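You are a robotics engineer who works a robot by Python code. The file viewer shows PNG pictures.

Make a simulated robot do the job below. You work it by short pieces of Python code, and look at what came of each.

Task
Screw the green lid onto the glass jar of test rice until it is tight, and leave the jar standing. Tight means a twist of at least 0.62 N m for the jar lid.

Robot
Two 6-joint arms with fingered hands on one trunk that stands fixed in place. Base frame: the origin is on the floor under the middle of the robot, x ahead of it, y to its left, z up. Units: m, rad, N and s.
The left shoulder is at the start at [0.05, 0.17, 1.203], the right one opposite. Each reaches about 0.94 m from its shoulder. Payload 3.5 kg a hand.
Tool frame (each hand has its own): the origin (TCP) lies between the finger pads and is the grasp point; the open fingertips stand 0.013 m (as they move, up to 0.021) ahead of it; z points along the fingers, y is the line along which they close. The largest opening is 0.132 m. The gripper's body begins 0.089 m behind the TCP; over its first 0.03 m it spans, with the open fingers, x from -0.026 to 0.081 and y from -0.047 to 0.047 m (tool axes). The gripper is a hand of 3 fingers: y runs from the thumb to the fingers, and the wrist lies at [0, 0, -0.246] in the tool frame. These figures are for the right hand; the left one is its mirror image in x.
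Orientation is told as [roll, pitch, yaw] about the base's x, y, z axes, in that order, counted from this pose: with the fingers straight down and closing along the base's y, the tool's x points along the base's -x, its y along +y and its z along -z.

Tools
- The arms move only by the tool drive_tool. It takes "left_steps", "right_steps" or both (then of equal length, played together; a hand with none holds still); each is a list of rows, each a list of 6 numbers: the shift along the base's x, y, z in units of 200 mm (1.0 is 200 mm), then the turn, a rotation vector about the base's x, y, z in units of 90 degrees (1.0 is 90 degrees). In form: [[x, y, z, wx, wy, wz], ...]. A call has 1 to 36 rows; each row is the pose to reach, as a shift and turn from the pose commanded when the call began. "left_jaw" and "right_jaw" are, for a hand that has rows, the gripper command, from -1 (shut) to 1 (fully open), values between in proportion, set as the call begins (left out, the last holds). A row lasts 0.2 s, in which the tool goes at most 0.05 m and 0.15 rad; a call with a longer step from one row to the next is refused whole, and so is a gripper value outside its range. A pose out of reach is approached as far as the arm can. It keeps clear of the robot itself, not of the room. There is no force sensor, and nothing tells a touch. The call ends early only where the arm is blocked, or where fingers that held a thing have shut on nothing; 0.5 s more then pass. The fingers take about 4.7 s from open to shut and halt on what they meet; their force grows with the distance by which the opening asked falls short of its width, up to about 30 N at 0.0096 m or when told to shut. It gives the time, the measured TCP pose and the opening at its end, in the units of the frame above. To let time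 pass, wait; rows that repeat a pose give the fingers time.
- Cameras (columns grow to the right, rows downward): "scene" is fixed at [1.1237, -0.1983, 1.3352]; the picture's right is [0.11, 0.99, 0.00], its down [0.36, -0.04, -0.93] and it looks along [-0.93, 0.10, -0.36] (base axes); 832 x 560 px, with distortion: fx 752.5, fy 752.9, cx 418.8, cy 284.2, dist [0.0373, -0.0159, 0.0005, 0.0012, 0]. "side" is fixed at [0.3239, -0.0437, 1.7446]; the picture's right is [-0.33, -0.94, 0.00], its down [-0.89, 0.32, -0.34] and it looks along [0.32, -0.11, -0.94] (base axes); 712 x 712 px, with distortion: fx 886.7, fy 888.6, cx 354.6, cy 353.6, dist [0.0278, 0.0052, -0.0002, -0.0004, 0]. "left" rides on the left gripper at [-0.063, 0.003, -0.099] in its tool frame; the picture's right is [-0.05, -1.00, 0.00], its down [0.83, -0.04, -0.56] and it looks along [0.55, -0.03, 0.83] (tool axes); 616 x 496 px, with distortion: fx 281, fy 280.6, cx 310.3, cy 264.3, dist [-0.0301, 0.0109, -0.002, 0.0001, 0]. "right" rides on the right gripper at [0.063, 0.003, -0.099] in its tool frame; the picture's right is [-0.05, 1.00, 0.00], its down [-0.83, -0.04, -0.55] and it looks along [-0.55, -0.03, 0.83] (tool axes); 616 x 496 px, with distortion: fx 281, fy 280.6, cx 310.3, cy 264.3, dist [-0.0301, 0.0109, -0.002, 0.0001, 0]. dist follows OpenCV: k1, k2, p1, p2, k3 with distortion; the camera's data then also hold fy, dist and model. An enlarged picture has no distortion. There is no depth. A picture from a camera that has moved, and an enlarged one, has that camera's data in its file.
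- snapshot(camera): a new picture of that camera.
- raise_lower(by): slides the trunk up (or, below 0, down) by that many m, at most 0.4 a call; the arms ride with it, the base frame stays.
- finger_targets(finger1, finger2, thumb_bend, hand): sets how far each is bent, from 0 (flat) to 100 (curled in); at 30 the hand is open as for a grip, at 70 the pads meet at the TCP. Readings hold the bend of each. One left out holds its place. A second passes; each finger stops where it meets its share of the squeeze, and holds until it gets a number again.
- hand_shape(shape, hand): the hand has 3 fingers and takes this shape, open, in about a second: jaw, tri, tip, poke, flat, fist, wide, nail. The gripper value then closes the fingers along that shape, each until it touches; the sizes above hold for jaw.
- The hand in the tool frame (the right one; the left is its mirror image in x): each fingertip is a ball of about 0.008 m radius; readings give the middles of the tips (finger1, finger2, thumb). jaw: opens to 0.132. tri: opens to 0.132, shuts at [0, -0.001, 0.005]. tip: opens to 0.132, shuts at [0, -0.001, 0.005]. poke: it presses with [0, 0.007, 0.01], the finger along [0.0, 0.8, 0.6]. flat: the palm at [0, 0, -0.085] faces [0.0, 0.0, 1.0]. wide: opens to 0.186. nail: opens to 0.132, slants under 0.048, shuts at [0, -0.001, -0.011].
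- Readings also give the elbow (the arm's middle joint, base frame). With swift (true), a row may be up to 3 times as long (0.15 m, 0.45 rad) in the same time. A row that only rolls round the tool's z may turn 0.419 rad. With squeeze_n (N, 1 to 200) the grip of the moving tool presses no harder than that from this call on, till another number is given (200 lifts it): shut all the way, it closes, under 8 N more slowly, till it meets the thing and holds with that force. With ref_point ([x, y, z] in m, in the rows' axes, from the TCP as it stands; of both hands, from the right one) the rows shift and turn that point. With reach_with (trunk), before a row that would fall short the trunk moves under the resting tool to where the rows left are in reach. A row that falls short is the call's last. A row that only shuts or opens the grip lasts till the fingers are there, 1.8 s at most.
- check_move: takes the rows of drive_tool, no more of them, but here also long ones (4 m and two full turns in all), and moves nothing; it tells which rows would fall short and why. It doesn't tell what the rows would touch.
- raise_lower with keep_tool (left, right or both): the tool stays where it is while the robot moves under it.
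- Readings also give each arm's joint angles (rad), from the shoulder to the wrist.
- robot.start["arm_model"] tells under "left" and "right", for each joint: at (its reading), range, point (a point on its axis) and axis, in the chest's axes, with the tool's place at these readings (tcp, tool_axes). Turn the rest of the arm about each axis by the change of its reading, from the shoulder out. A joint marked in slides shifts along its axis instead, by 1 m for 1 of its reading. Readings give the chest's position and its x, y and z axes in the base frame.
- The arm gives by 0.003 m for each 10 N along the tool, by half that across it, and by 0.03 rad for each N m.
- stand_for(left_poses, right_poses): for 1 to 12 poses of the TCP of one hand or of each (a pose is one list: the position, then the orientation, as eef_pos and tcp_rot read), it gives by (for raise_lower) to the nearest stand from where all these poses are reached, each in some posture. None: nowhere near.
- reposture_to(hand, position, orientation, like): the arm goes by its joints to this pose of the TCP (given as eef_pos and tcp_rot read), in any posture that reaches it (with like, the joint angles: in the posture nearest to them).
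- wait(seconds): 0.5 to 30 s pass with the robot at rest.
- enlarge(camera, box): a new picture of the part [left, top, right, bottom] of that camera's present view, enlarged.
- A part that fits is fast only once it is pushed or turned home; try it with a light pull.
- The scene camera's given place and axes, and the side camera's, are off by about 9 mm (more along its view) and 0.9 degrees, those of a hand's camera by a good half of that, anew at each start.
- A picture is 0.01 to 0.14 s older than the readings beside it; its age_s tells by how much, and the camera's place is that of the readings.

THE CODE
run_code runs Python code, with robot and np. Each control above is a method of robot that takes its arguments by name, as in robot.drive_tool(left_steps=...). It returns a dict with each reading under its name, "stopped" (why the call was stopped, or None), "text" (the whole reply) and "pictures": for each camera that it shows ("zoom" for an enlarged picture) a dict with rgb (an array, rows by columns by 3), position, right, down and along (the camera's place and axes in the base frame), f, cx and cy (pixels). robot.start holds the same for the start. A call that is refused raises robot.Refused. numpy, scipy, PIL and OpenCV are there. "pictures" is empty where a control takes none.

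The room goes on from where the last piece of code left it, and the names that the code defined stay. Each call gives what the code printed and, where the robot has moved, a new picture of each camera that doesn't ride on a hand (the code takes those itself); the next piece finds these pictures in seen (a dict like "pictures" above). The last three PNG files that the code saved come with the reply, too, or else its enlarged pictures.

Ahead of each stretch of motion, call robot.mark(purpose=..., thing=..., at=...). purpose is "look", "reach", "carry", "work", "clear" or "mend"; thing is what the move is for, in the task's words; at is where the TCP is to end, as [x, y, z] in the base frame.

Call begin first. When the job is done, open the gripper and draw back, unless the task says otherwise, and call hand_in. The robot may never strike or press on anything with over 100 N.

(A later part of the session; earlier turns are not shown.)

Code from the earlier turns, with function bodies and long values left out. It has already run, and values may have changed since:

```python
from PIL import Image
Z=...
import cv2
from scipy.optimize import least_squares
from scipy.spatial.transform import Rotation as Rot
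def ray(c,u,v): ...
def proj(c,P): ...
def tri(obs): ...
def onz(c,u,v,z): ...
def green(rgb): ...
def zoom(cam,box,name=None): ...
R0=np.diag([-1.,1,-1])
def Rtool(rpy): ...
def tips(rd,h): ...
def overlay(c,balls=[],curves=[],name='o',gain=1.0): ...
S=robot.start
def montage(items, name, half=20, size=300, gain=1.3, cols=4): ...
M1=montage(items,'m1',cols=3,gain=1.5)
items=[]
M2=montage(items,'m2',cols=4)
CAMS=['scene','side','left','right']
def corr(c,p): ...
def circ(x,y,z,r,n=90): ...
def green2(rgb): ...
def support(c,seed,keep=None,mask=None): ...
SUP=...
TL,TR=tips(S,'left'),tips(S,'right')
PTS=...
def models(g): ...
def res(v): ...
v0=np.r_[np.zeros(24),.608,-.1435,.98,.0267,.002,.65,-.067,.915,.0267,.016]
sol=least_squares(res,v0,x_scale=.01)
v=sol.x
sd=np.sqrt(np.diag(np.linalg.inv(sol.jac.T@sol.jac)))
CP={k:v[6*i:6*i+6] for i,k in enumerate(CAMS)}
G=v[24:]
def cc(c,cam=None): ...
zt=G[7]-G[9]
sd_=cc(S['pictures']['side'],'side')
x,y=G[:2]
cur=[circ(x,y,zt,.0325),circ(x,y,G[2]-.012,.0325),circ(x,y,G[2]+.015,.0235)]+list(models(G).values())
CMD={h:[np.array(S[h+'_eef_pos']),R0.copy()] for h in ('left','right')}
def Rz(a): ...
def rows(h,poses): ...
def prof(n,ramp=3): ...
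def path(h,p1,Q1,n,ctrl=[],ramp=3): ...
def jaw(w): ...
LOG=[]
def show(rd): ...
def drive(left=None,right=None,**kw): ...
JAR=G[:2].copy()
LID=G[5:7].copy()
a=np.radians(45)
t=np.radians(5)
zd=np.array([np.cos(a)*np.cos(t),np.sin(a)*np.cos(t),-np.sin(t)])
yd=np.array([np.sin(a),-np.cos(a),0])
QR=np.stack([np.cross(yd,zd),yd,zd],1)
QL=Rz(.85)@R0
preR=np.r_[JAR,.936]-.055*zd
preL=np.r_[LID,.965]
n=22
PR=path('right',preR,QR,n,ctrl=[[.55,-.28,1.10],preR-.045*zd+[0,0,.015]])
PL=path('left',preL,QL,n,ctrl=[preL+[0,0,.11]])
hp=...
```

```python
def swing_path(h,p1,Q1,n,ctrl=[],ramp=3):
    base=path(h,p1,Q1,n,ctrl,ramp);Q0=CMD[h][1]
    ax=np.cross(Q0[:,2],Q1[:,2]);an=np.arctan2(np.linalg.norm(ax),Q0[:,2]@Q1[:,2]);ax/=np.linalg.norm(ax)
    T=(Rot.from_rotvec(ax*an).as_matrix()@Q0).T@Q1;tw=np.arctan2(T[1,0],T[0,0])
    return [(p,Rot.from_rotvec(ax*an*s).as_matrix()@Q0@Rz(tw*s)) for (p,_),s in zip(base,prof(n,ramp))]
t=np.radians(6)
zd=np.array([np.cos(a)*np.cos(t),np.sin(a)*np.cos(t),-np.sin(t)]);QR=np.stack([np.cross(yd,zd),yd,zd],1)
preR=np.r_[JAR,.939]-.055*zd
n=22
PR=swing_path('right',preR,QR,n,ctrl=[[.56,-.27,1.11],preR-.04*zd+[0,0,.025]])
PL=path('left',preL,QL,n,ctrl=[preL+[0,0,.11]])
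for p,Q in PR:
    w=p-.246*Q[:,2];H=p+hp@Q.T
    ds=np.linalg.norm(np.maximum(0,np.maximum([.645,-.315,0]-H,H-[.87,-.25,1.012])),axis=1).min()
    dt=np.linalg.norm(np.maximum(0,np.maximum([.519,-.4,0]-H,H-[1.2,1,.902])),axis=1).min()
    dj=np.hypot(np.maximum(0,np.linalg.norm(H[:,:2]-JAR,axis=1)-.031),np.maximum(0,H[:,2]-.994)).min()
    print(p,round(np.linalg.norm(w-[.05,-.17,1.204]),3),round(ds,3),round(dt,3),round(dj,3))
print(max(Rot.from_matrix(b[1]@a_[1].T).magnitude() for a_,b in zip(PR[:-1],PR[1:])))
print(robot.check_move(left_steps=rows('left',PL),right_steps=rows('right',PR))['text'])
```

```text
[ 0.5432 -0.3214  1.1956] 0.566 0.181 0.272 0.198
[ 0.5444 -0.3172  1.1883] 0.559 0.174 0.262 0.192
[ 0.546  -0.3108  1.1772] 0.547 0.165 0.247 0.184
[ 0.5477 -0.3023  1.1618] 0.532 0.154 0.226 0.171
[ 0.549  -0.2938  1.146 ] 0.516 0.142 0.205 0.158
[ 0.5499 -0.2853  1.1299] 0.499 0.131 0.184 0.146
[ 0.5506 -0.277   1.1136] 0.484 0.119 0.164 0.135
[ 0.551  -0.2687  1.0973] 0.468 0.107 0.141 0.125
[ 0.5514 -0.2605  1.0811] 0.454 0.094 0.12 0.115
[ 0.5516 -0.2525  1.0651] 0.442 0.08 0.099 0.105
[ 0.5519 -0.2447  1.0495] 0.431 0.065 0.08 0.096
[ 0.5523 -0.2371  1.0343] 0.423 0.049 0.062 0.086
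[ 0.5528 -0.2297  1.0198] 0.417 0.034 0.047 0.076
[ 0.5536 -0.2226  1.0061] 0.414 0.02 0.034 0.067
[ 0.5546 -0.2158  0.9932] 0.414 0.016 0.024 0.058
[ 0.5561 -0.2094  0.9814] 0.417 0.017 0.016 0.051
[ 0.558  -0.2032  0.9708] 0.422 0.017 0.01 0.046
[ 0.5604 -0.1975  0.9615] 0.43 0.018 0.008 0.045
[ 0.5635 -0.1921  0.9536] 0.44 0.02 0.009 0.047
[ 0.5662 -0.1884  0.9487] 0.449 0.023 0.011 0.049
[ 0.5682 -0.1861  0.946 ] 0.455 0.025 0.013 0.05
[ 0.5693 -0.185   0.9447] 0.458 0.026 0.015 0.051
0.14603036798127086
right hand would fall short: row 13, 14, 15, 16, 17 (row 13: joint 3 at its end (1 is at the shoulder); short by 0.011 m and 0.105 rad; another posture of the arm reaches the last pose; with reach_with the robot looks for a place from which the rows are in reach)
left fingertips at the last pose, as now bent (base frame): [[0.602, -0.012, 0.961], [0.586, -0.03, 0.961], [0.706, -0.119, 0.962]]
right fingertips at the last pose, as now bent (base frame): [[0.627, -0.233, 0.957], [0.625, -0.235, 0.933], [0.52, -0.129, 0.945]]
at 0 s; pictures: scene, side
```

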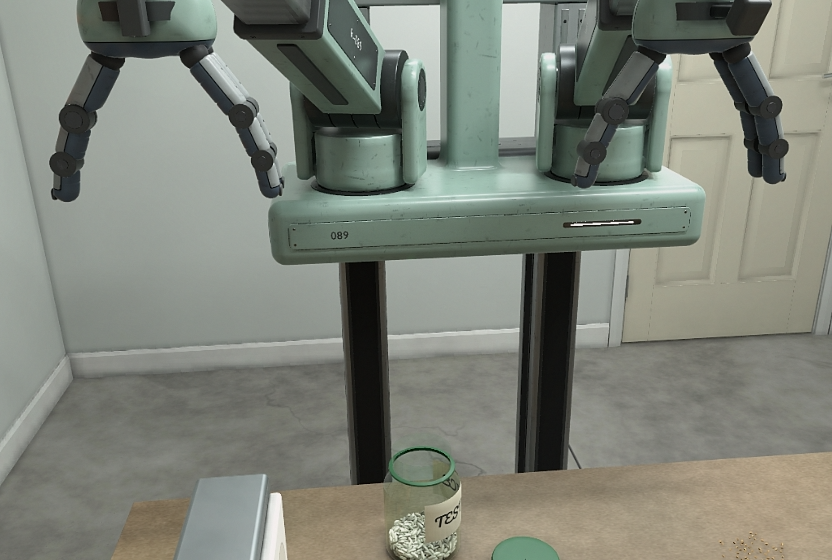

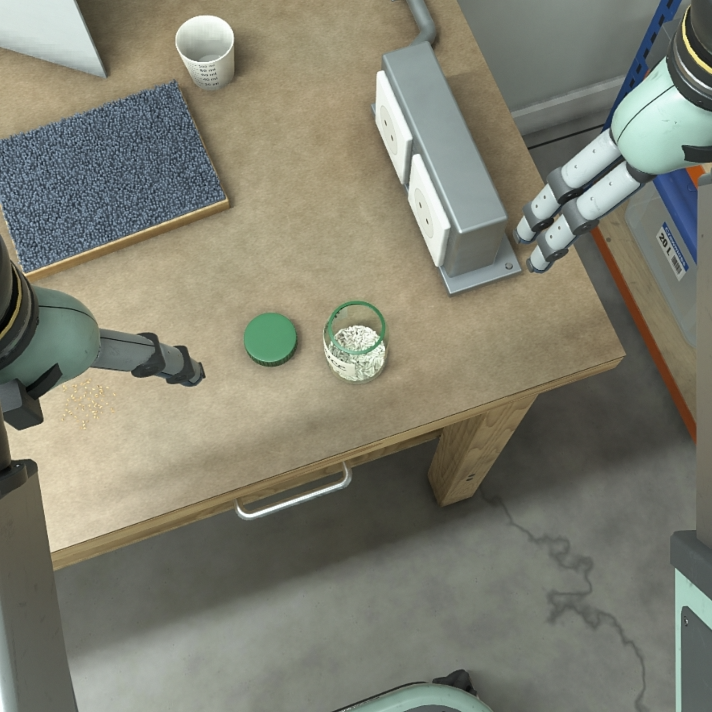

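```python
ctrl=[[.55,-.27,1.11],preR-.04*zd+[0,0,.035]]
A=swing_path('right',preR,QR,n,ctrl=ctrl);B=path('right',preR,QR,n,ctrl=ctrl)
PR=[(p,Rot.from_rotvec(.4*Rot.from_matrix(Qb@Qa.T).as_rotvec()).as_matrix()@Qa) for (p,Qa),(_,Qb) in zip(A,B)]
hp[:8,1]=np.sign(hp[:8,1])*.068
for p,Q in PR:
    w=p-.246*Q[:,2];H=p+hp@Q.T
    ds=np.linalg.norm(np.maximum(0,np.maximum([.645,-.315,0]-H,H-[.87,-.25,1.012])),axis=1).min()
    dt=np.linalg.norm(np.maximum(0,np.maximum([.519,-.4,0]-H,H-[1.2,1,.902])),axis=1).min()
    dj=np.hypot(np.maximum(0,np.linalg.norm(H[:,:2]-JAR,axis=1)-.031),np.maximum(0,H[:,2]-.994)).min()
    print(p,round(np.linalg.norm(w-[.05,-.17,1.204]),3),round(ds,3),round(dt,3),round(dj,3))
print(max(Rot.from_matrix(b[1]@a_[1].T).magnitude() for a_,b in zip(PR[:-1],PR[1:])))
print(robot.check_move(left_steps=rows('left',PL),right_steps=rows('right',PR))['text'])
```

```text
[ 0.5428 -0.3214  1.1956] 0.568 0.181 0.272 0.201
[ 0.5433 -0.3172  1.1884] 0.564 0.175 0.263 0.195
[ 0.544  -0.3108  1.1774] 0.558 0.166 0.248 0.186
[ 0.5447 -0.3023  1.1623] 0.549 0.154 0.228 0.174
[ 0.5453 -0.2938  1.1469] 0.539 0.142 0.208 0.163
[ 0.5458 -0.2853  1.1312] 0.529 0.129 0.187 0.151
[ 0.5462 -0.277   1.1154] 0.518 0.117 0.166 0.139
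[ 0.5466 -0.2687  1.0996] 0.507 0.104 0.145 0.128
[ 0.547  -0.2605  1.0839] 0.496 0.09 0.125 0.117
[ 0.5475 -0.2525  1.0684] 0.485 0.076 0.106 0.105
[ 0.5482 -0.2447  1.0532] 0.476 0.061 0.088 0.093
[ 0.549  -0.2371  1.0384] 0.467 0.047 0.072 0.082
[ 0.55   -0.2297  1.0241] 0.46 0.034 0.058 0.073
[ 0.5513 -0.2226  1.0105] 0.454 0.025 0.046 0.063
[ 0.5529 -0.2158  0.9976] 0.45 0.024 0.035 0.053
[ 0.5548 -0.2094  0.9856] 0.448 0.024 0.027 0.044
[ 0.5572 -0.2032  0.9745] 0.448 0.025 0.02 0.039
[ 0.56   -0.1975  0.9644] 0.449 0.027 0.016 0.037
[ 0.5633 -0.1921  0.9556] 0.452 0.029 0.014 0.04
[ 0.5661 -0.1884  0.9498] 0.455 0.031 0.014 0.042
[ 0.5682 -0.1861  0.9463] 0.457 0.032 0.014 0.044
[ 0.5693 -0.185   0.9447] 0.458 0.033 0.015 0.044
0.1426259908910485
every row is in reach
left fingertips at the last pose, as now bent (base frame): [[0.602, -0.012, 0.961], [0.586, -0.03, 0.961], [0.706, -0.119, 0.962]]
right fingertips at the last pose, as now bent (base frame): [[0.627, -0.233, 0.957], [0.625, -0.235, 0.933], [0.52, -0.129, 0.945]]
at 0 s; pictures: scene, side
```

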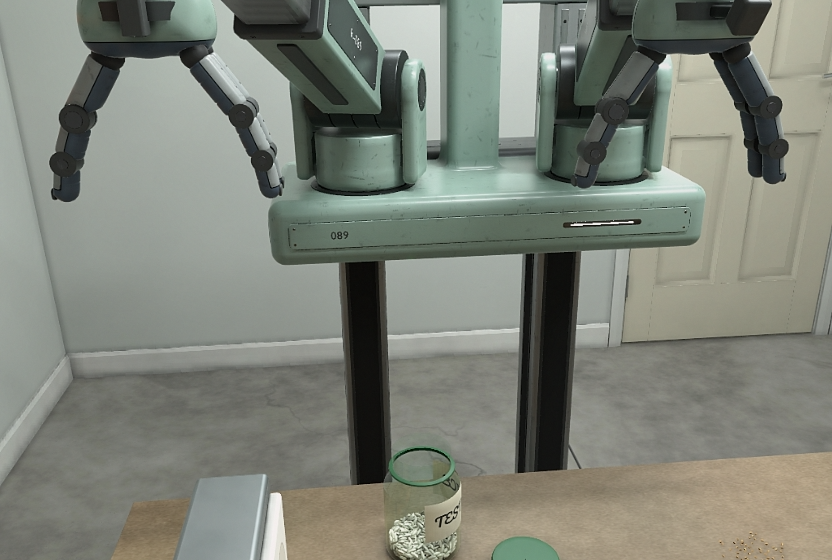

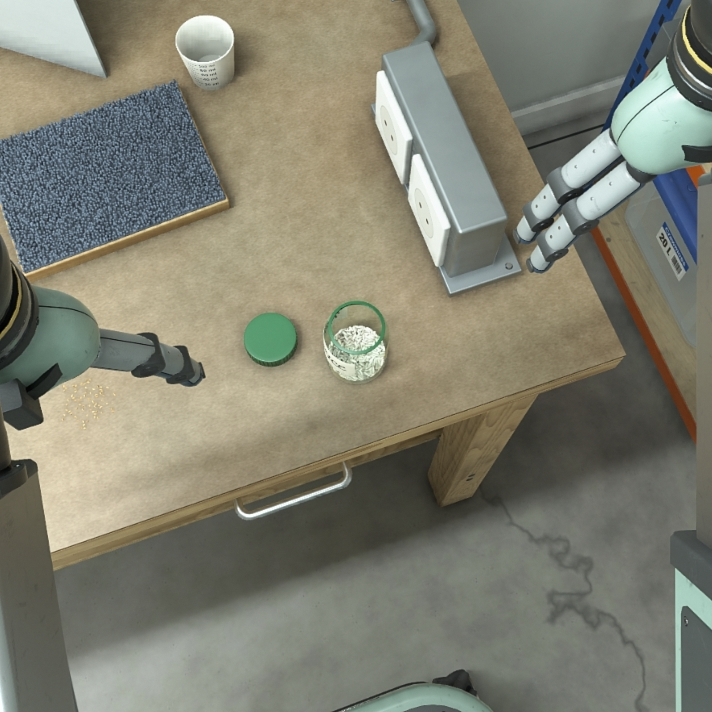

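```python
preL=np.r_[LID,.955]
PL=path('left',preL,QL,n,ctrl=[preL+[0,0,.11]])
robot.mark(purpose='reach',thing='green lid (left hand) and glass jar (right hand)',at=list(map(float,preL)))
rd1=drive(PL,PR,left_jaw=jaw(.074),right_jaw=jaw(.09))
def snap(cam,name=None):
    c=robot.snapshot(camera=cam)['pictures'][cam];c['cam']=cam
    if name: Image.fromarray(c['rgb']).save(name+'.png')
    return c
l1=snap('left');r1=snap('right')
balls=[(p,0.008) for h in ('left','right') for p in tips(rd1,h)]
overlay(cc(l1),balls,list(models(G).values()),'a');overlay(cc(r1),balls,list(models(G).values()),'b')
```

```text
t 5.8 stopped None chest [0.0001, 0.0003, 1.2036]
left [0.6506, -0.0699, 0.956] [0.0, -0.004, 0.851] w 0.0737 dpos [0.0005 0.0007 0.001 ] drot [ 0.003  -0.0026  0.001 ]
   j [-0.38, 1.573, 0.0, 0.225, -0.003, -1.571, 2.805] bend [48.0, 48.0, 48.0] tips [[-0.0118, 0.0448, 0.005], [0.0124, 0.044, 0.0053], [-0.0001, -0.0465, 0.0037]]
right [0.5698, -0.1854, 0.9459] [-0.03, 1.468, -2.386] w 0.0893 dpos [ 0.0005 -0.0004  0.0012] drot [0.0036 0.0008 0.    ]
   j [0.496, 1.042, 0.0, 0.037, 1.625, -1.269, -0.518] bend [43.0, 43.0, 44.0] tips [[0.0124, 0.0529, 0.0067], [-0.0122, 0.0532, 0.0053], [-0.0002, -0.0539, 0.0043]]
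at 6 s; pictures: scene, side, a.png, b.png
```

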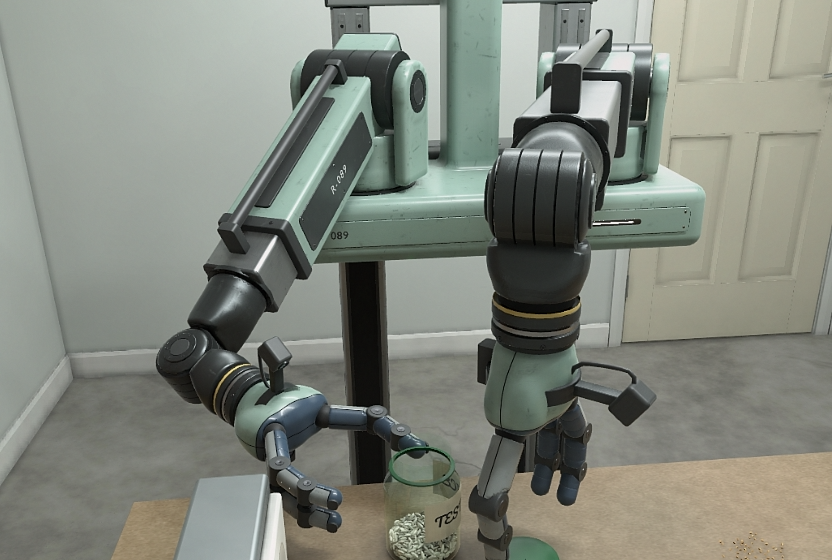

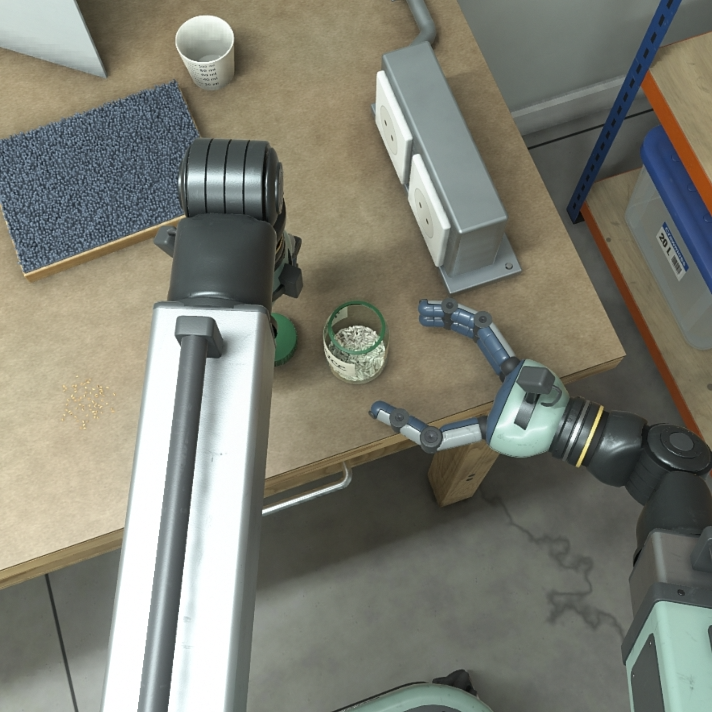

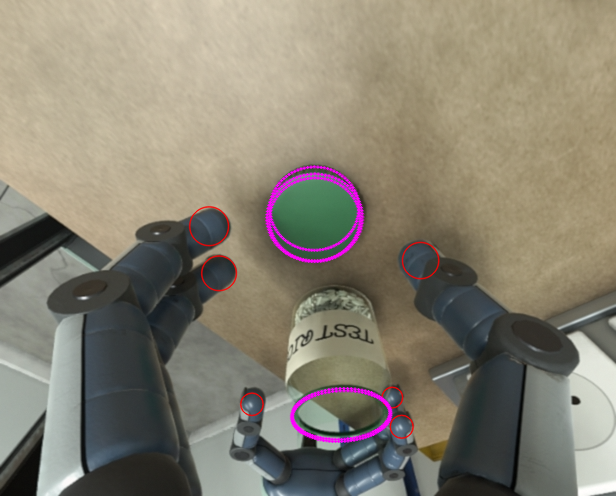

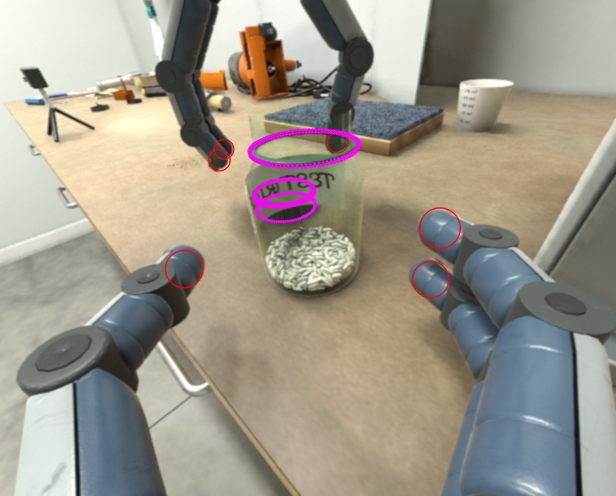

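```python
zl=zoom('left',[245,155,385,275]);zl2=zoom('left',[225,275,445,460]);zr=zoom('right',[190,90,410,305])
SUP+=[('lid',zl,support(zl,(308,250))),('ring',zl2,support(zl2,(330,380),mask=green(zl2['rgb'])))]
cur=list(models(G).values())
for z,nm in((zl,'a'),(zl2,'b'),(zr,'c')): overlay(cc(z),balls,[c[::3] for c in cur],nm,gain=1.2)
```

```text
at 6 s; pictures: a.png, b.png, c.png
```

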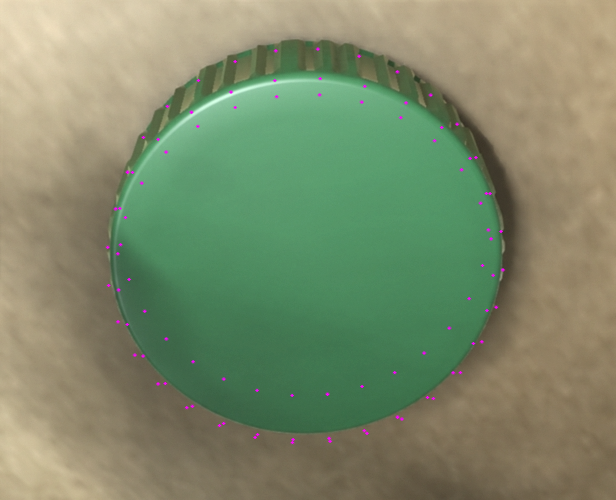

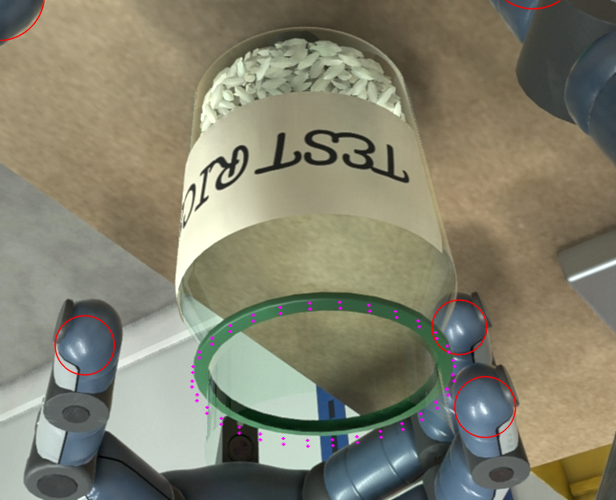

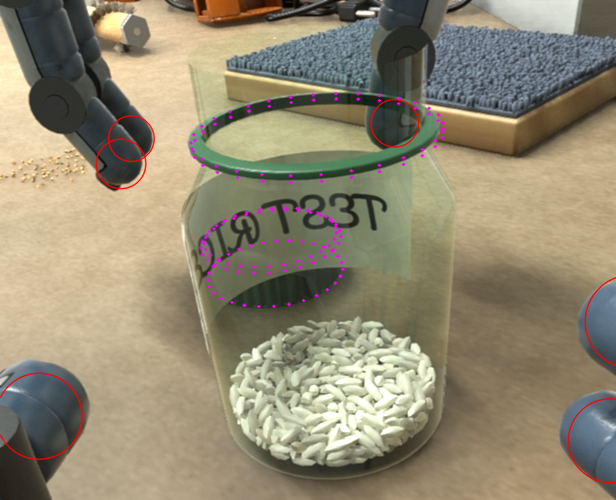

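```python
def box_sup(l=None,t=None,r=None,b=None):
    o=[]
    if l is not None:o.append([-1,0,-l])
    if t is not None:o.append([0,-1,-t])
    if r is not None:o.append([1,0,r])
    if b is not None:o.append([0,1,b])
    return np.array(o*6,float)
SUP+=[('ring',zr,box_sup(192,92,439,177)),('lid',zr,box_sup(b=306))]
TL1,TR1=tips(rd1,'left'),tips(rd1,'right')
PTS+=[(zl2,TR1[2],(88,331),4),(zl2,TR1[1],(462,318),4),(zl2,TR1[0],(487,395),4),(zr,TL1[1],(119,163),4),(zr,TL1[0],(130,138),4),(zr,TL1[2],(396,122),4)]
items=[]
for h,c in (('left',l1),('right',r1)):
    for p in tips(rd1,h):
        u=proj(c,p)[0]; items.append((h,u[0],u[1],(p,0.008),45))
for cam,h,i in [('scene','left',0),('scene','left',1),('scene','right',0),('scene','right',1),('side','right',0),('side','right',2)]:
    p=tips(rd1,h)[i];u=proj(S['pictures'][cam],p)[0]; items.append((cam,u[0],min(u[1],524) if cam=='scene' else u[1],(p,0.008),35))
IT3=items
M3=montage(items,'m3',cols=4)
```

```text
0 left [150.2 151. ] 65.3
1 left [150.9 149.4] 58.3
2 left [148.3 148.1] 61.0
3 right [148.5 151.5] 65.1
4 right [147.7 148.6] 58.7
5 right [151.8 149.8] 60.9
6 scene [150.6 151.7] 42.0
7 scene [149.9 148.9] 41.2
8 scene [150.6 149.8] 42.8
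9 scene [149.4 150.3] 42.1
10 side [150.  151.3] 35.7
11 side [151.6 150.7] 36.6
at 6 s; pictures: m3.png
```

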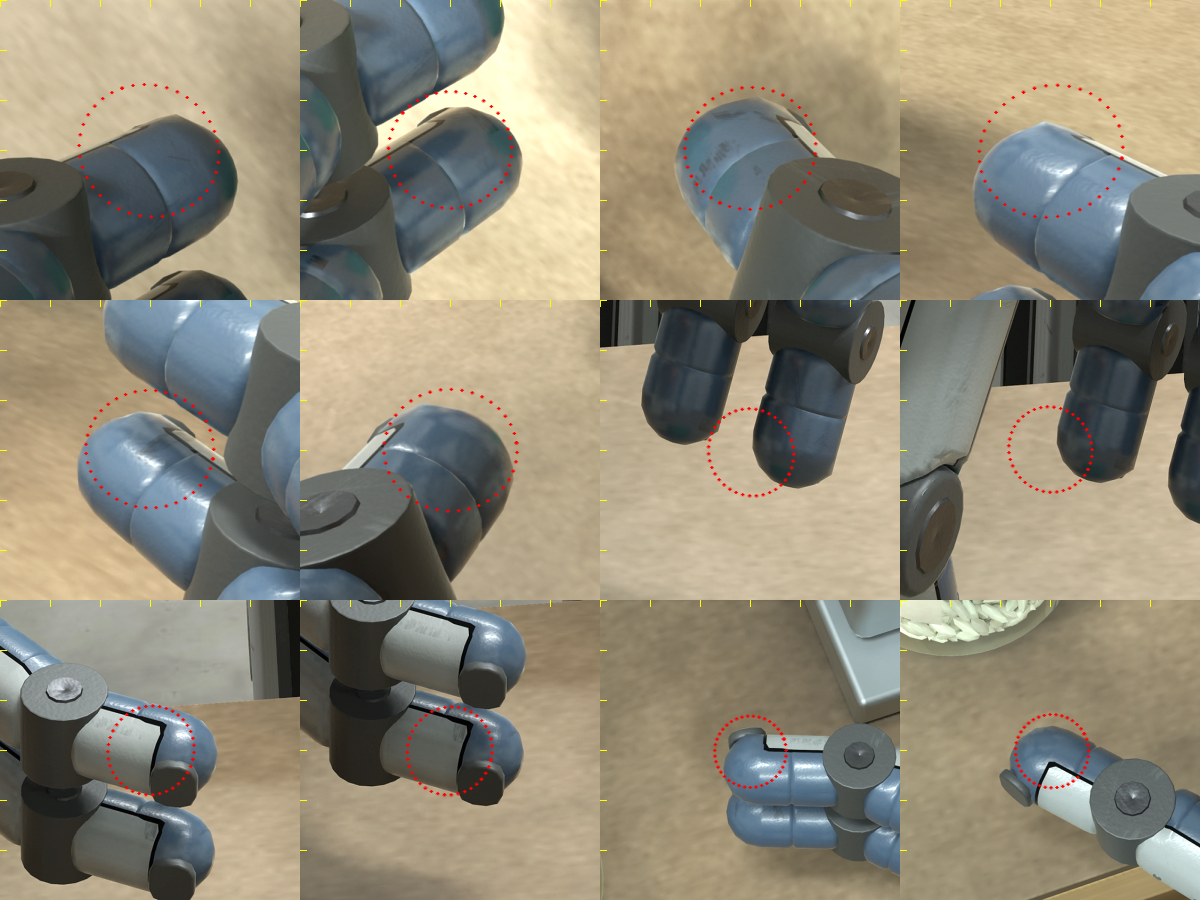

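```python
uv=[(168,181),(160,165),(147,167),(143.5,188.5),(140,171),(140,173),(196,146),(199,140),(173,153),(180,152),(161,169),(151,167)]
PTS+=[(c,it[3][0],u,5) for c,it,u in zip(M3,IT3,uv)]
# per-shot pose noise for the hand cameras (scene features only)
shots={id(Z['left']):0,id(Z['right']):1,id(zl):2,id(zl2):2,id(zr):3}
def res2(v):
    cp={k:v[6*i:6*i+6] for i,k in enumerate(CAMS)};M=models(v[24:34]);sn=v[34:].reshape(-1,6);r=[]
    def C(c): return corr(c,cp[c['cam']]+(sn[shots[id(c)]] if id(c) in shots else 0))
    for k in CAMS:
        s=1 if k in('scene','side') else .55
        r+=list(cp[k]/(s*np.array([.005,.005,.009,.009,.009,.009])))
    r+=list((sn/[.0005,.0005,.0005,.0015,.0015,.0015]).ravel())
    for c,P,uv,s in PTS: r+=list((proj(C(c),P)[0]-uv)/s)
    for n,c,sp in SUP:
        u=proj(C(c),M[n]);r+=list(((u@sp[:,:2].T).max(0)-sp[:,2])/3)
    return np.array(r)
sol=least_squares(res2,np.r_[v[:34],np.zeros(24)],x_scale=.01);v=sol.x;sd=np.sqrt(np.diag(np.linalg.inv(sol.jac.T@sol.jac)))
print(sol.cost);print(v[:24].reshape(4,6));print(v[24:34]);print(sd[24:34]);print(v[34:].reshape(-1,6));print(sol.fun[48:48+2*len(PTS)].round(1))
CP={k:v[6*i:6*i+6] for i,k in enumerate(CAMS)};G=v[24:34];SN=v[34:].reshape(-1,6)
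x,y=G[:2];zt=G[7]-G[9];print(zt)
cur=[c[::3] for c in models(G).values()]+[circ(x,y,zt,.028,40),circ(x,y,zt+.004,.031,40),circ(x,y,.963,.031,40),circ(x,y,G[2]+.016,.0235,40)]
overlay(corr(zl,CP['left']+SN[2]),balls,cur,'a');overlay(corr(zl2,CP['left']+SN[2]),balls,cur,'b');overlay(corr(zr,CP['right']+SN[3]),balls,cur,'c')
```

```text
41.05771853975418
[[ 0.0021  0.0004  0.0159 -0.0064 -0.0106  0.0118]
 [ 0.0019 -0.0011  0.0135  0.0027 -0.0026 -0.0041]
 [-0.0003 -0.0034 -0.003  -0.0069 -0.0036  0.0028]
 [ 0.0023 -0.004   0.0014 -0.001  -0.0094 -0.0014]]
[ 0.608  -0.1462  0.9777  0.0262  0.0012  0.6499 -0.0704  0.9161  0.026   0.0147]
[0.0003 0.0003 0.0003 0.0001 0.0003 0.0004 0.0003 0.0005 0.0001 0.0007]
[[-0.0001  0.0001 -0.0001 -0.0002 -0.     -0.0002]
 [-0.0002  0.0002  0.0002 -0.0008 -0.0013  0.0003]
 [-0.0003  0.0006 -0.0004 -0.0012 -0.0008  0.0004]
 [ 0.0001  0.0004 -0.0002  0.      0.0001  0.0001]]
[ 0.9 -0.9  0.8  0.  -0.8 -0.6 -0.4 -1.4 -1.  -0.7  0.6 -1.2  0.   0.6 -0.7 -0.5  0.3  0.7 -0.6  0.1 -0.3 -0.7  0.5  0.5  0.2  0.2 -0.2 -0.2 -0.3
  1.6 -0.9  0.6 -0.8  1.   0.5 -0.3  0.3 -0.2 -0.7  0.1 -0.6 -0.9  0.8  0.5 -0.3 -0.1  0.4 -1.3  1.1  1.5 -0.   1.2  0.8 -0.1 -0.6  0.5  0.4  0.
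 -1.   0.7 -0.9 -0.9  0.4  0.7]
0.9013868559001253
at 6 s; pictures: a.png, b.png, c.png
```

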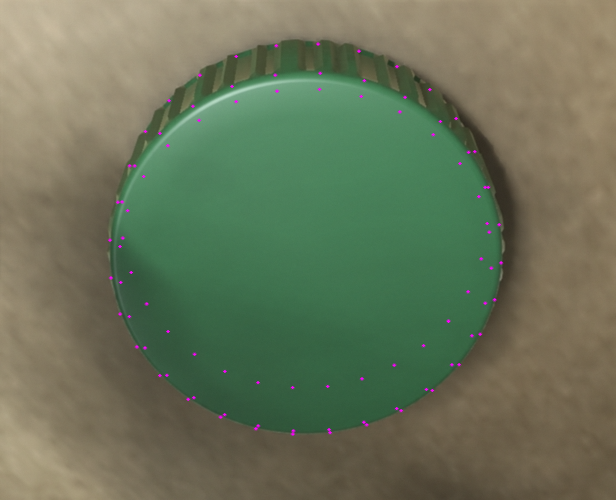

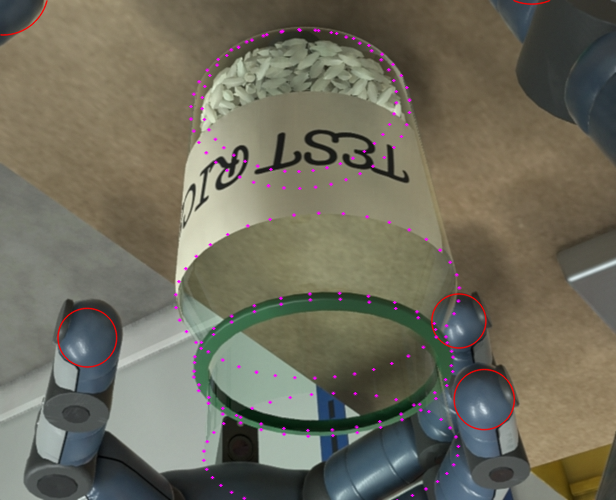

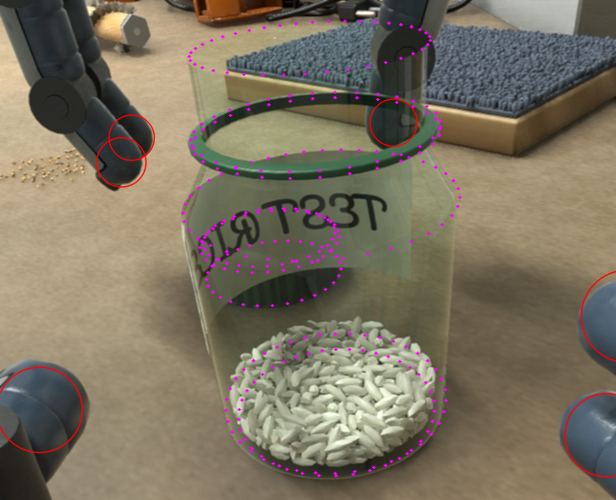

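```python
JAR=G[:2].copy();LID=G[5:7].copy()
# take out the small constant offsets between commanded and measured pose
CMD['left'][0]=CMD['left'][0]+[.0004,.0005,.0012];CMD['right'][0]=CMD['right'][0]+[.0003,-.0002,.001]
CMD['left'][1]=Rot.from_rotvec([.002,-.002,0]).as_matrix()@CMD['left'][1]
gL=np.r_[LID,.9153]-.001*QL[:,1]
gR=np.r_[JAR,.940]-.002*zd
robot.mark(purpose='reach',thing='green lid (left hand) and glass jar (right hand)',at=list(map(float,gL)))
rd2=drive(path('left',gL,QL,7,ramp=2),path('right',gR,QR,7,ramp=2))
ok=rd2['stopped'] is None and np.linalg.norm(rd2['left_eef_pos']-gL)<.003 and np.linalg.norm(rd2['right_eef_pos']-gR)<.003
if ok:
    rd3=drive([tuple(CMD['left'])],[tuple(CMD['right'])],left_jaw=-1,right_jaw=-1)
l2=snap('left','a');r2=snap('right','b')
```

```text
t 7.7 stopped None chest [0.0002, 0.0003, 1.2036]
left [0.6503, -0.0715, 0.9155] [0.0, -0.004, 0.851] w 0.0737 dpos [-0.0003 -0.0005  0.0002] drot [ 0.003  -0.0026  0.001 ]
   j [-0.382, 1.508, 0.0, 0.227, -0.003, -1.508, 2.806] bend [48.0, 48.0, 48.0] tips [[-0.0118, 0.0448, 0.005], [0.0124, 0.044, 0.0053], [-0.0001, -0.0465, 0.0037]]
right [0.6071, -0.1472, 0.9401] [-0.03, 1.468, -2.386] w 0.0893 dpos [ 0.0005  0.0004 -0.0001] drot [0.0036 0.0008 0.    ]
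   j [0.374, 1.051, 0.0, 0.056, 1.688, -1.162, -0.52] bend [43.0, 43.0, 44.0] tips [[0.0124, 0.0529, 0.0067], [-0.0122, 0.0532, 0.0053], [-0.0002, -0.0539, 0.0043]]
t 10.1 stopped None chest [0.0002, 0.0003, 1.2036]
left [0.6503, -0.0715, 0.9155] [0.0, -0.004, 0.851] w 0.044 dpos [-0.0003 -0.0005  0.0002] drot [ 0.003  -0.0026  0.001 ]
   j [-0.382, 1.508, 0.0, 0.227, -0.003, -1.506, 2.806] bend [56.0, 57.0, 57.0] tips [[-0.0122, 0.0305, 0.0051], [0.0118, 0.0302, 0.0049], [-0.0002, -0.0299, 0.0036]]
right [0.6071, -0.1472, 0.94] [-0.028, 1.468, -2.384] w 0.0537 dpos [ 0.0005  0.0004 -0.0002] drot [0.0034 0.0006 0.    ]
   j [0.374, 1.051, 0.0, 0.054, 1.688, -1.162, -0.52] bend [55.0, 54.0, 53.0] tips [[0.0115, 0.0332, 0.005], [-0.0117, 0.0342, 0.0051], [-0.0002, -0.037, 0.0032]]
at 10 s; pictures: scene, side, a.png, b.png
```

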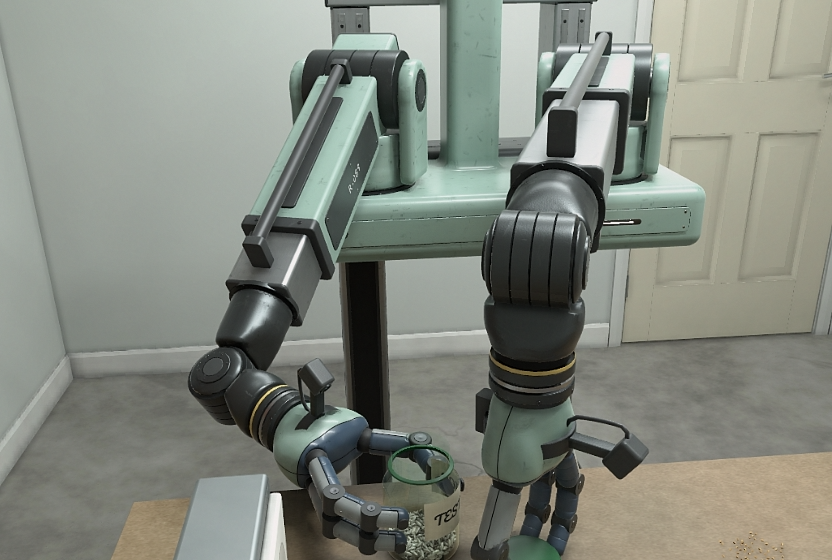

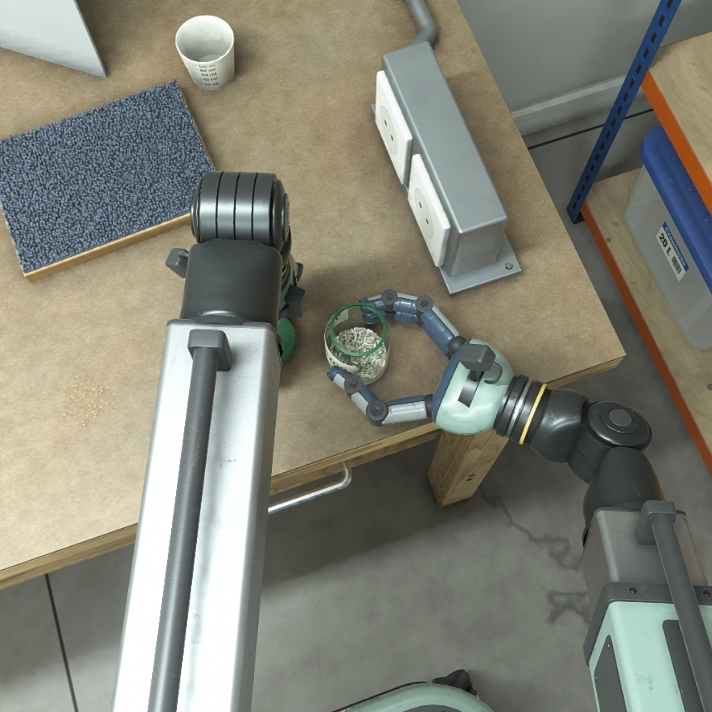

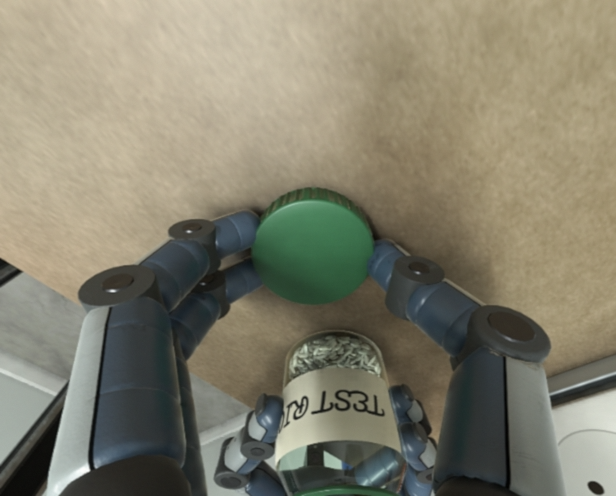

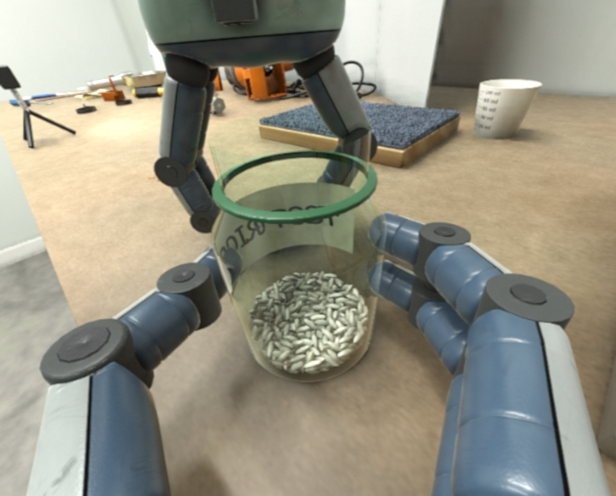

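```python
def ringpts(p,n=90,r=None):
    C=np.vstack([circ(0,0,-.0006,G[3],n),circ(0,0,.0006,G[3],n)])
    return C@Rot.from_rotvec([p[3],p[4],0]).as_matrix().T+p[:3]
def lidpts(p,n=90):
    # p[:3]: centre of the top face
    C=np.vstack([circ(0,0,0,G[8]-.0015,n),circ(0,0,-.0015,G[8],n),circ(0,0,-G[9],G[8],n)])
    return C@Rot.from_rotvec([p[3],p[4],0]).as_matrix().T+p[:3]
def fit(fn,p0,obs,prior=[.01,.01,.01,.1,.1]):
    p0=np.array(p0,float)
    def r(p):
        o=list((p-p0)/prior)
        for c,sp in obs: o+=list(((proj(cc(c),fn(p))@sp[:,:2].T).max(0)-sp[:,2])/3)
        return np.array(o)
    s=least_squares(r,p0,x_scale=.01);print('fit',s.x,'sd',np.sqrt(np.diag(np.linalg.inv(s.jac.T@s.jac))),'cost',round(s.cost,1));return s.x
zs=zoom('side',[290,275,430,415]);zn=zoom('scene',[360,425,500,560]);zr=zoom('right',[150,110,450,400]);zl=zoom('left',[235,175,395,315]);zl2=zoom('left',[230,315,450,496])
def sup(z,P,**k): return (z,support(z,proj(cc(z),P)[0],**k))
P=G[:3]
obs=[sup(zs,P),sup(zn,P,mask=green(zn['rgb'])),sup(zr,P,mask=green(zr['rgb']))]
RG=fit(ringpts,np.r_[P,0,0],obs)
for o in obs: fit(ringpts,np.r_[P,0,0],[o],prior=[.01,.01,.0002,.001,.001])
LD=fit(lidpts,np.r_[G[5:8],0,0],[sup(zl,G[5:8])],prior=[.01,.01,.002,.001,.001])
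x,y=RG[:2]
cur=[ringpts(RG,30),circ(x,y,zt,.028,40),circ(x,y,zt+.004,.031,40),circ(x,y,.963,.031,40),circ(x,y,G[2]+.016,.0235,40)]
balls=[(p,0.008) for h in ('left','right') for p in tips(rd3,h)]
for z,nm in((zs,'a'),(zl2,'b'),(zr,'c')): overlay(cc(z),balls,cur,nm,gain=1.1)
```

```text
fit [ 0.6056 -0.1466  0.9759 -0.0295 -0.0203] sd [0.0001 0.0001 0.0001 0.0059 0.0053] cost 309.9
fit [ 0.6058 -0.1468  0.9777 -0.     -0.0001] sd [0.0002 0.0001 0.0002 0.001  0.001 ] cost 3.8
fit [ 0.608  -0.147   0.9775 -0.0002 -0.0018] sd [0.0004 0.0001 0.0002 0.001  0.001 ] cost 182.7
fit [ 0.6044 -0.1467  0.9766 -0.001   0.0009] sd [0.0002 0.0003 0.0001 0.001  0.001 ] cost 126.3
fit [ 0.6515 -0.0685  0.9176 -0.0001 -0.0001] sd [0.0001 0.0001 0.0002 0.001  0.001 ] cost 22.2
at 10 s; pictures: a.png, b.png, c.png
```

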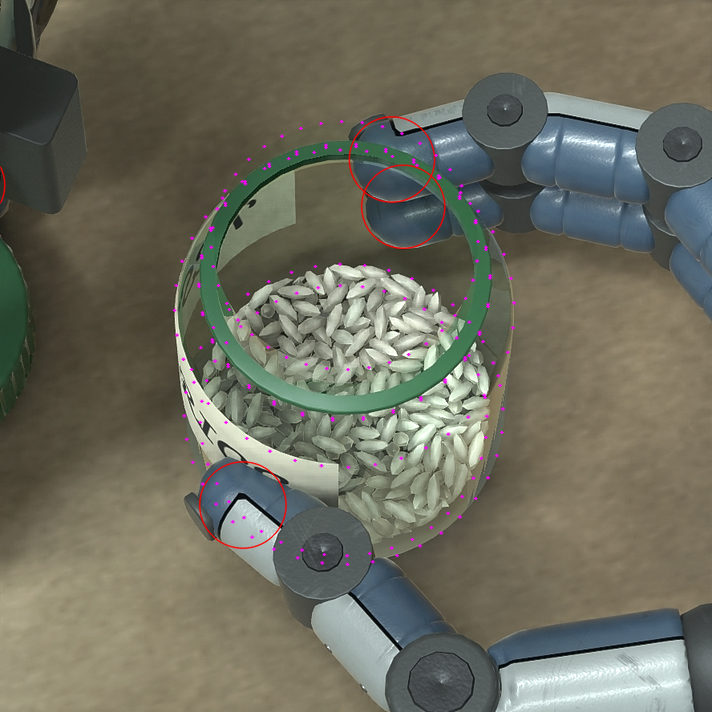

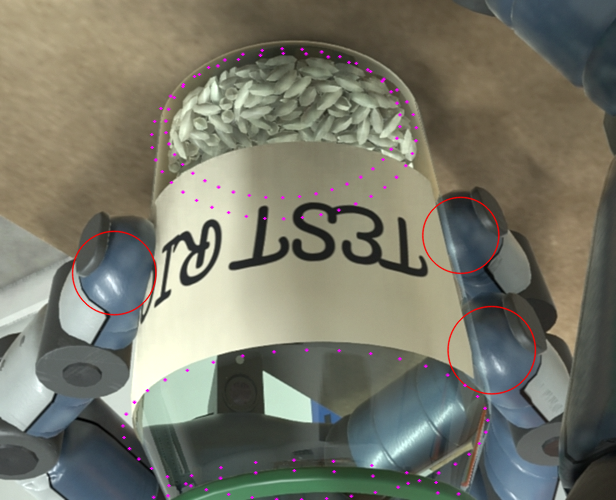

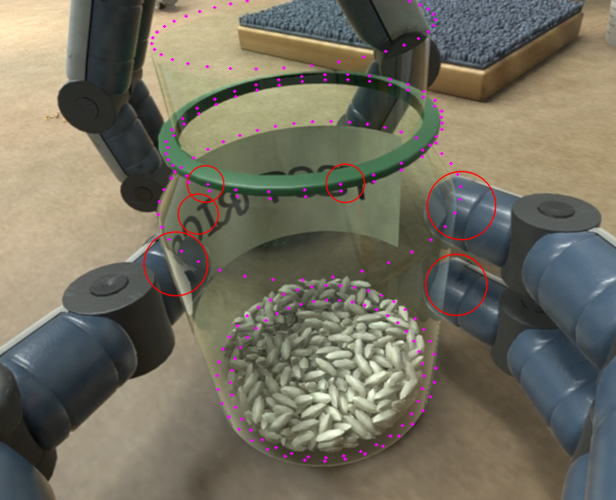

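```python
def ortho(c,cx,cy,z,half=.04,res=.0002):
    g=np.arange(-half,half,res);X,Y=np.meshgrid(cx-g,cy-g,indexing='ij')
    u=proj(cc(c),np.stack([X.ravel(),Y.ravel(),np.full(X.size,z)],1)).astype(np.float32).reshape(*X.shape,2)
    return cv2.remap(c['rgb'],u[...,0],u[...,1],cv2.INTER_LINEAR)
o0=ortho(Z['side'],*JAR,.912);o1=ortho(zs,*JAR,.912)
def shift(o0,o1,r,c,h=25,s=30):
    m=cv2.matchTemplate(o1[r-h-s:r+h+s,c-h-s:c+h+s],o0[r-h:r+h,c-h:c+h],cv2.TM_CCOEFF_NORMED);i=np.unravel_index(m.argmax(),m.shape)
    return -(np.array(i)-s)*.0002,round(float(m.max()),2)
for r,c in[(130,200),(150,150),(150,250),(260,250)]: print(shift(o0,o1,r,c))
fit(ringpts,np.r_[P,0,0],[obs[0],(zr,box_sup(160,72,441,197))])
fit(ringpts,np.r_[P,0,0],[(zr,box_sup(160,72,441,197))],prior=[.01,.01,.002,.001,.001])
cur=[ringpts(np.r_[.6058,-.1468,.9777,0,0],30),lidpts(np.r_[G[5:8],0,0],30)]
zs2=zoom('side',[230,270,410,410]);zn2=zoom('scene',[370,420,580,560])
for z,nm in((zs2,'a'),(zn2,'b'),(zl,'c')): overlay(cc(z),balls,cur,nm,gain=1.1)
```

```text
(array([-0.0022, -0.0004]), 0.83)
(array([-0.0022, -0.0004]), 0.79)
(array([-0.002 , -0.0004]), 0.81)
(array([-0.002 , -0.0008]), 0.84)
fit [ 0.6058 -0.1467  0.9766  0.008  -0.0041] sd [0.0001 0.0001 0.0002 0.0144 0.0111] cost 20.8
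fit [ 0.605  -0.1467  0.9765  0.     -0.    ] sd [0.0003 0.0004 0.0003 0.001  0.001 ] cost 0.2
at 10 s; pictures: a.png, b.png, c.png
```

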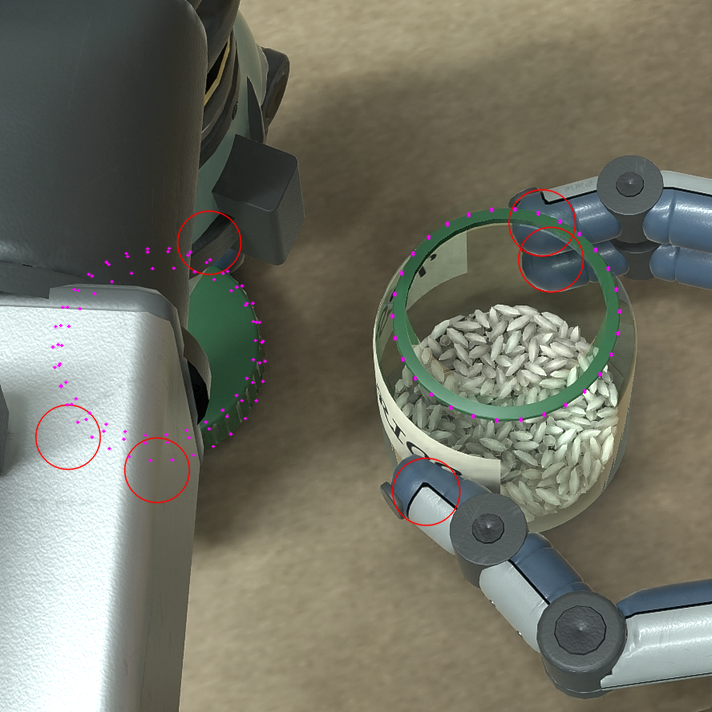

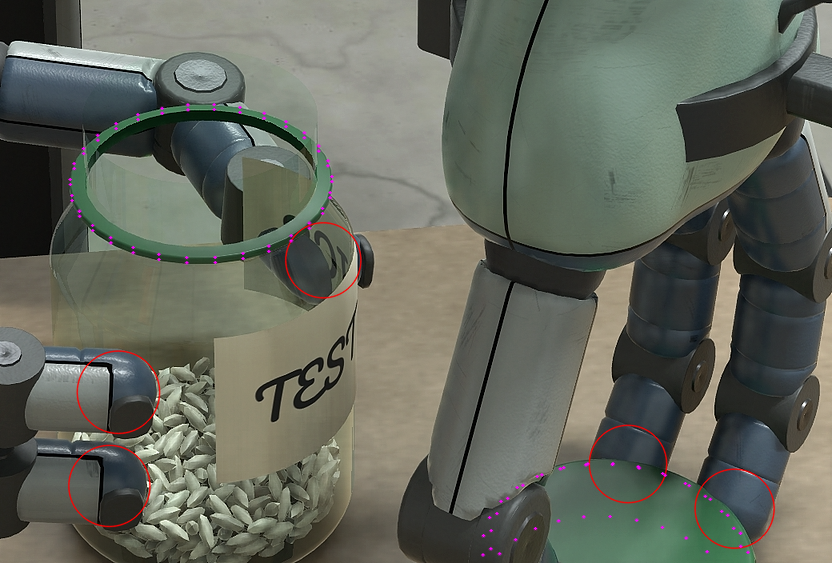

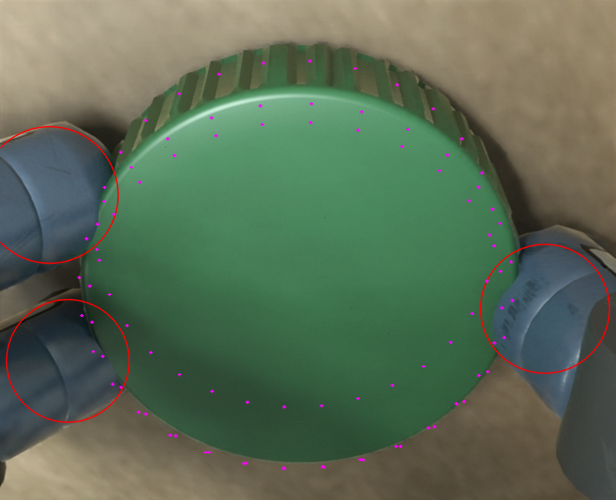

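```python
JAR=np.array([.6058,-.1468])
hov=np.r_[JAR,1.0125]-.001*QL[:,1]
p0=CMD['left'][0]
PL=path('left',hov,QL,12,ctrl=[p0+[0,0,.075],p0+[0,0,.135],hov+[0,0,.022]],ramp=2)
for p,Q in PL: print(p,round(np.linalg.norm(p[:2]-JAR),3),round(p[2]-.0135,3))
ck=robot.check_move(left_steps=rows('left',PL))['text'];print(ck)
if ck.startswith('every row'):
    robot.mark(purpose='carry',thing='green lid',at=list(map(float,hov)))
    rd4=drive(PL)
    balls=[(p,0.008) for h in ('left','right') for p in tips(rd4,h)]
    RG=np.r_[JAR,.9777,0,0]
    cur=[ringpts(RG,30),lidpts(np.r_[JAR,1.014,0,0],30)]
    zn=zoom('scene',[350,385,500,505]);zr=zoom('right',[150,40,450,260]);zl=zoom('left',[225,150,405,315])
    for z,nm in((zn,'a'),(zr,'b'),(zl,'c')): overlay(cc(z),balls,cur,nm,gain=1.1)
```

```text
[ 0.6506 -0.071   0.9252] 0.088 0.912
[ 0.6505 -0.0713  0.9442] 0.088 0.931
[ 0.6494 -0.0731  0.97  ] 0.086 0.956
[ 0.6469 -0.0774  0.9917] 0.081 0.978
[ 0.6427 -0.0847  1.0087] 0.072 0.995
[ 0.6368 -0.0949  1.0206] 0.06 1.007
[ 0.6297 -0.1073  1.0273] 0.046 1.014
[ 0.6219 -0.1208  1.0291] 0.031 1.016
[ 0.6145 -0.1336  1.0266] 0.016 1.013
[ 0.6089 -0.1435  1.0207] 0.005 1.007
[ 0.6068 -0.147   1.0154] 0.001 1.002
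[ 0.6066 -0.1475  1.0125] 0.001 0.999
every row is in reach
left fingertips at the last pose, as now bent (base frame): [[0.59, -0.118, 1.008], [0.575, -0.136, 1.008], [0.628, -0.167, 1.009]]
t 12.9 stopped None chest [0.0002, 0.0002, 1.2036]
left [0.6054, -0.1487, 1.0142] [0.0, -0.004, 0.851] w 0.044 dpos [-0.0012 -0.0012  0.0017] drot [ 0.003  -0.0026  0.001 ]
   j [-0.52, 1.662, 0.0, 0.222, -0.003, -1.66, 2.943] bend [56.0, 57.0, 57.0] tips [[-0.0122, 0.0305, 0.0051], [0.0118, 0.0302, 0.0049], [-0.0002, -0.0299, 0.0036]]
right [0.607, -0.1473, 0.9401] [-0.028, 1.468, -2.384] w 0.0537 dpos [ 0.0004  0.0003 -0.0001] drot [0.0034 0.0006 0.    ]
   j [0.374, 1.051, 0.0, 0.054, 1.688, -1.162, -0.52] bend [55.0, 54.0, 53.0] tips [[0.0115, 0.0332, 0.005], [-0.0117, 0.0342, 0.0051], [-0.0002, -0.037, 0.0032]]
at 13 s; pictures: scene, side, a.png, b.png, c.png
```

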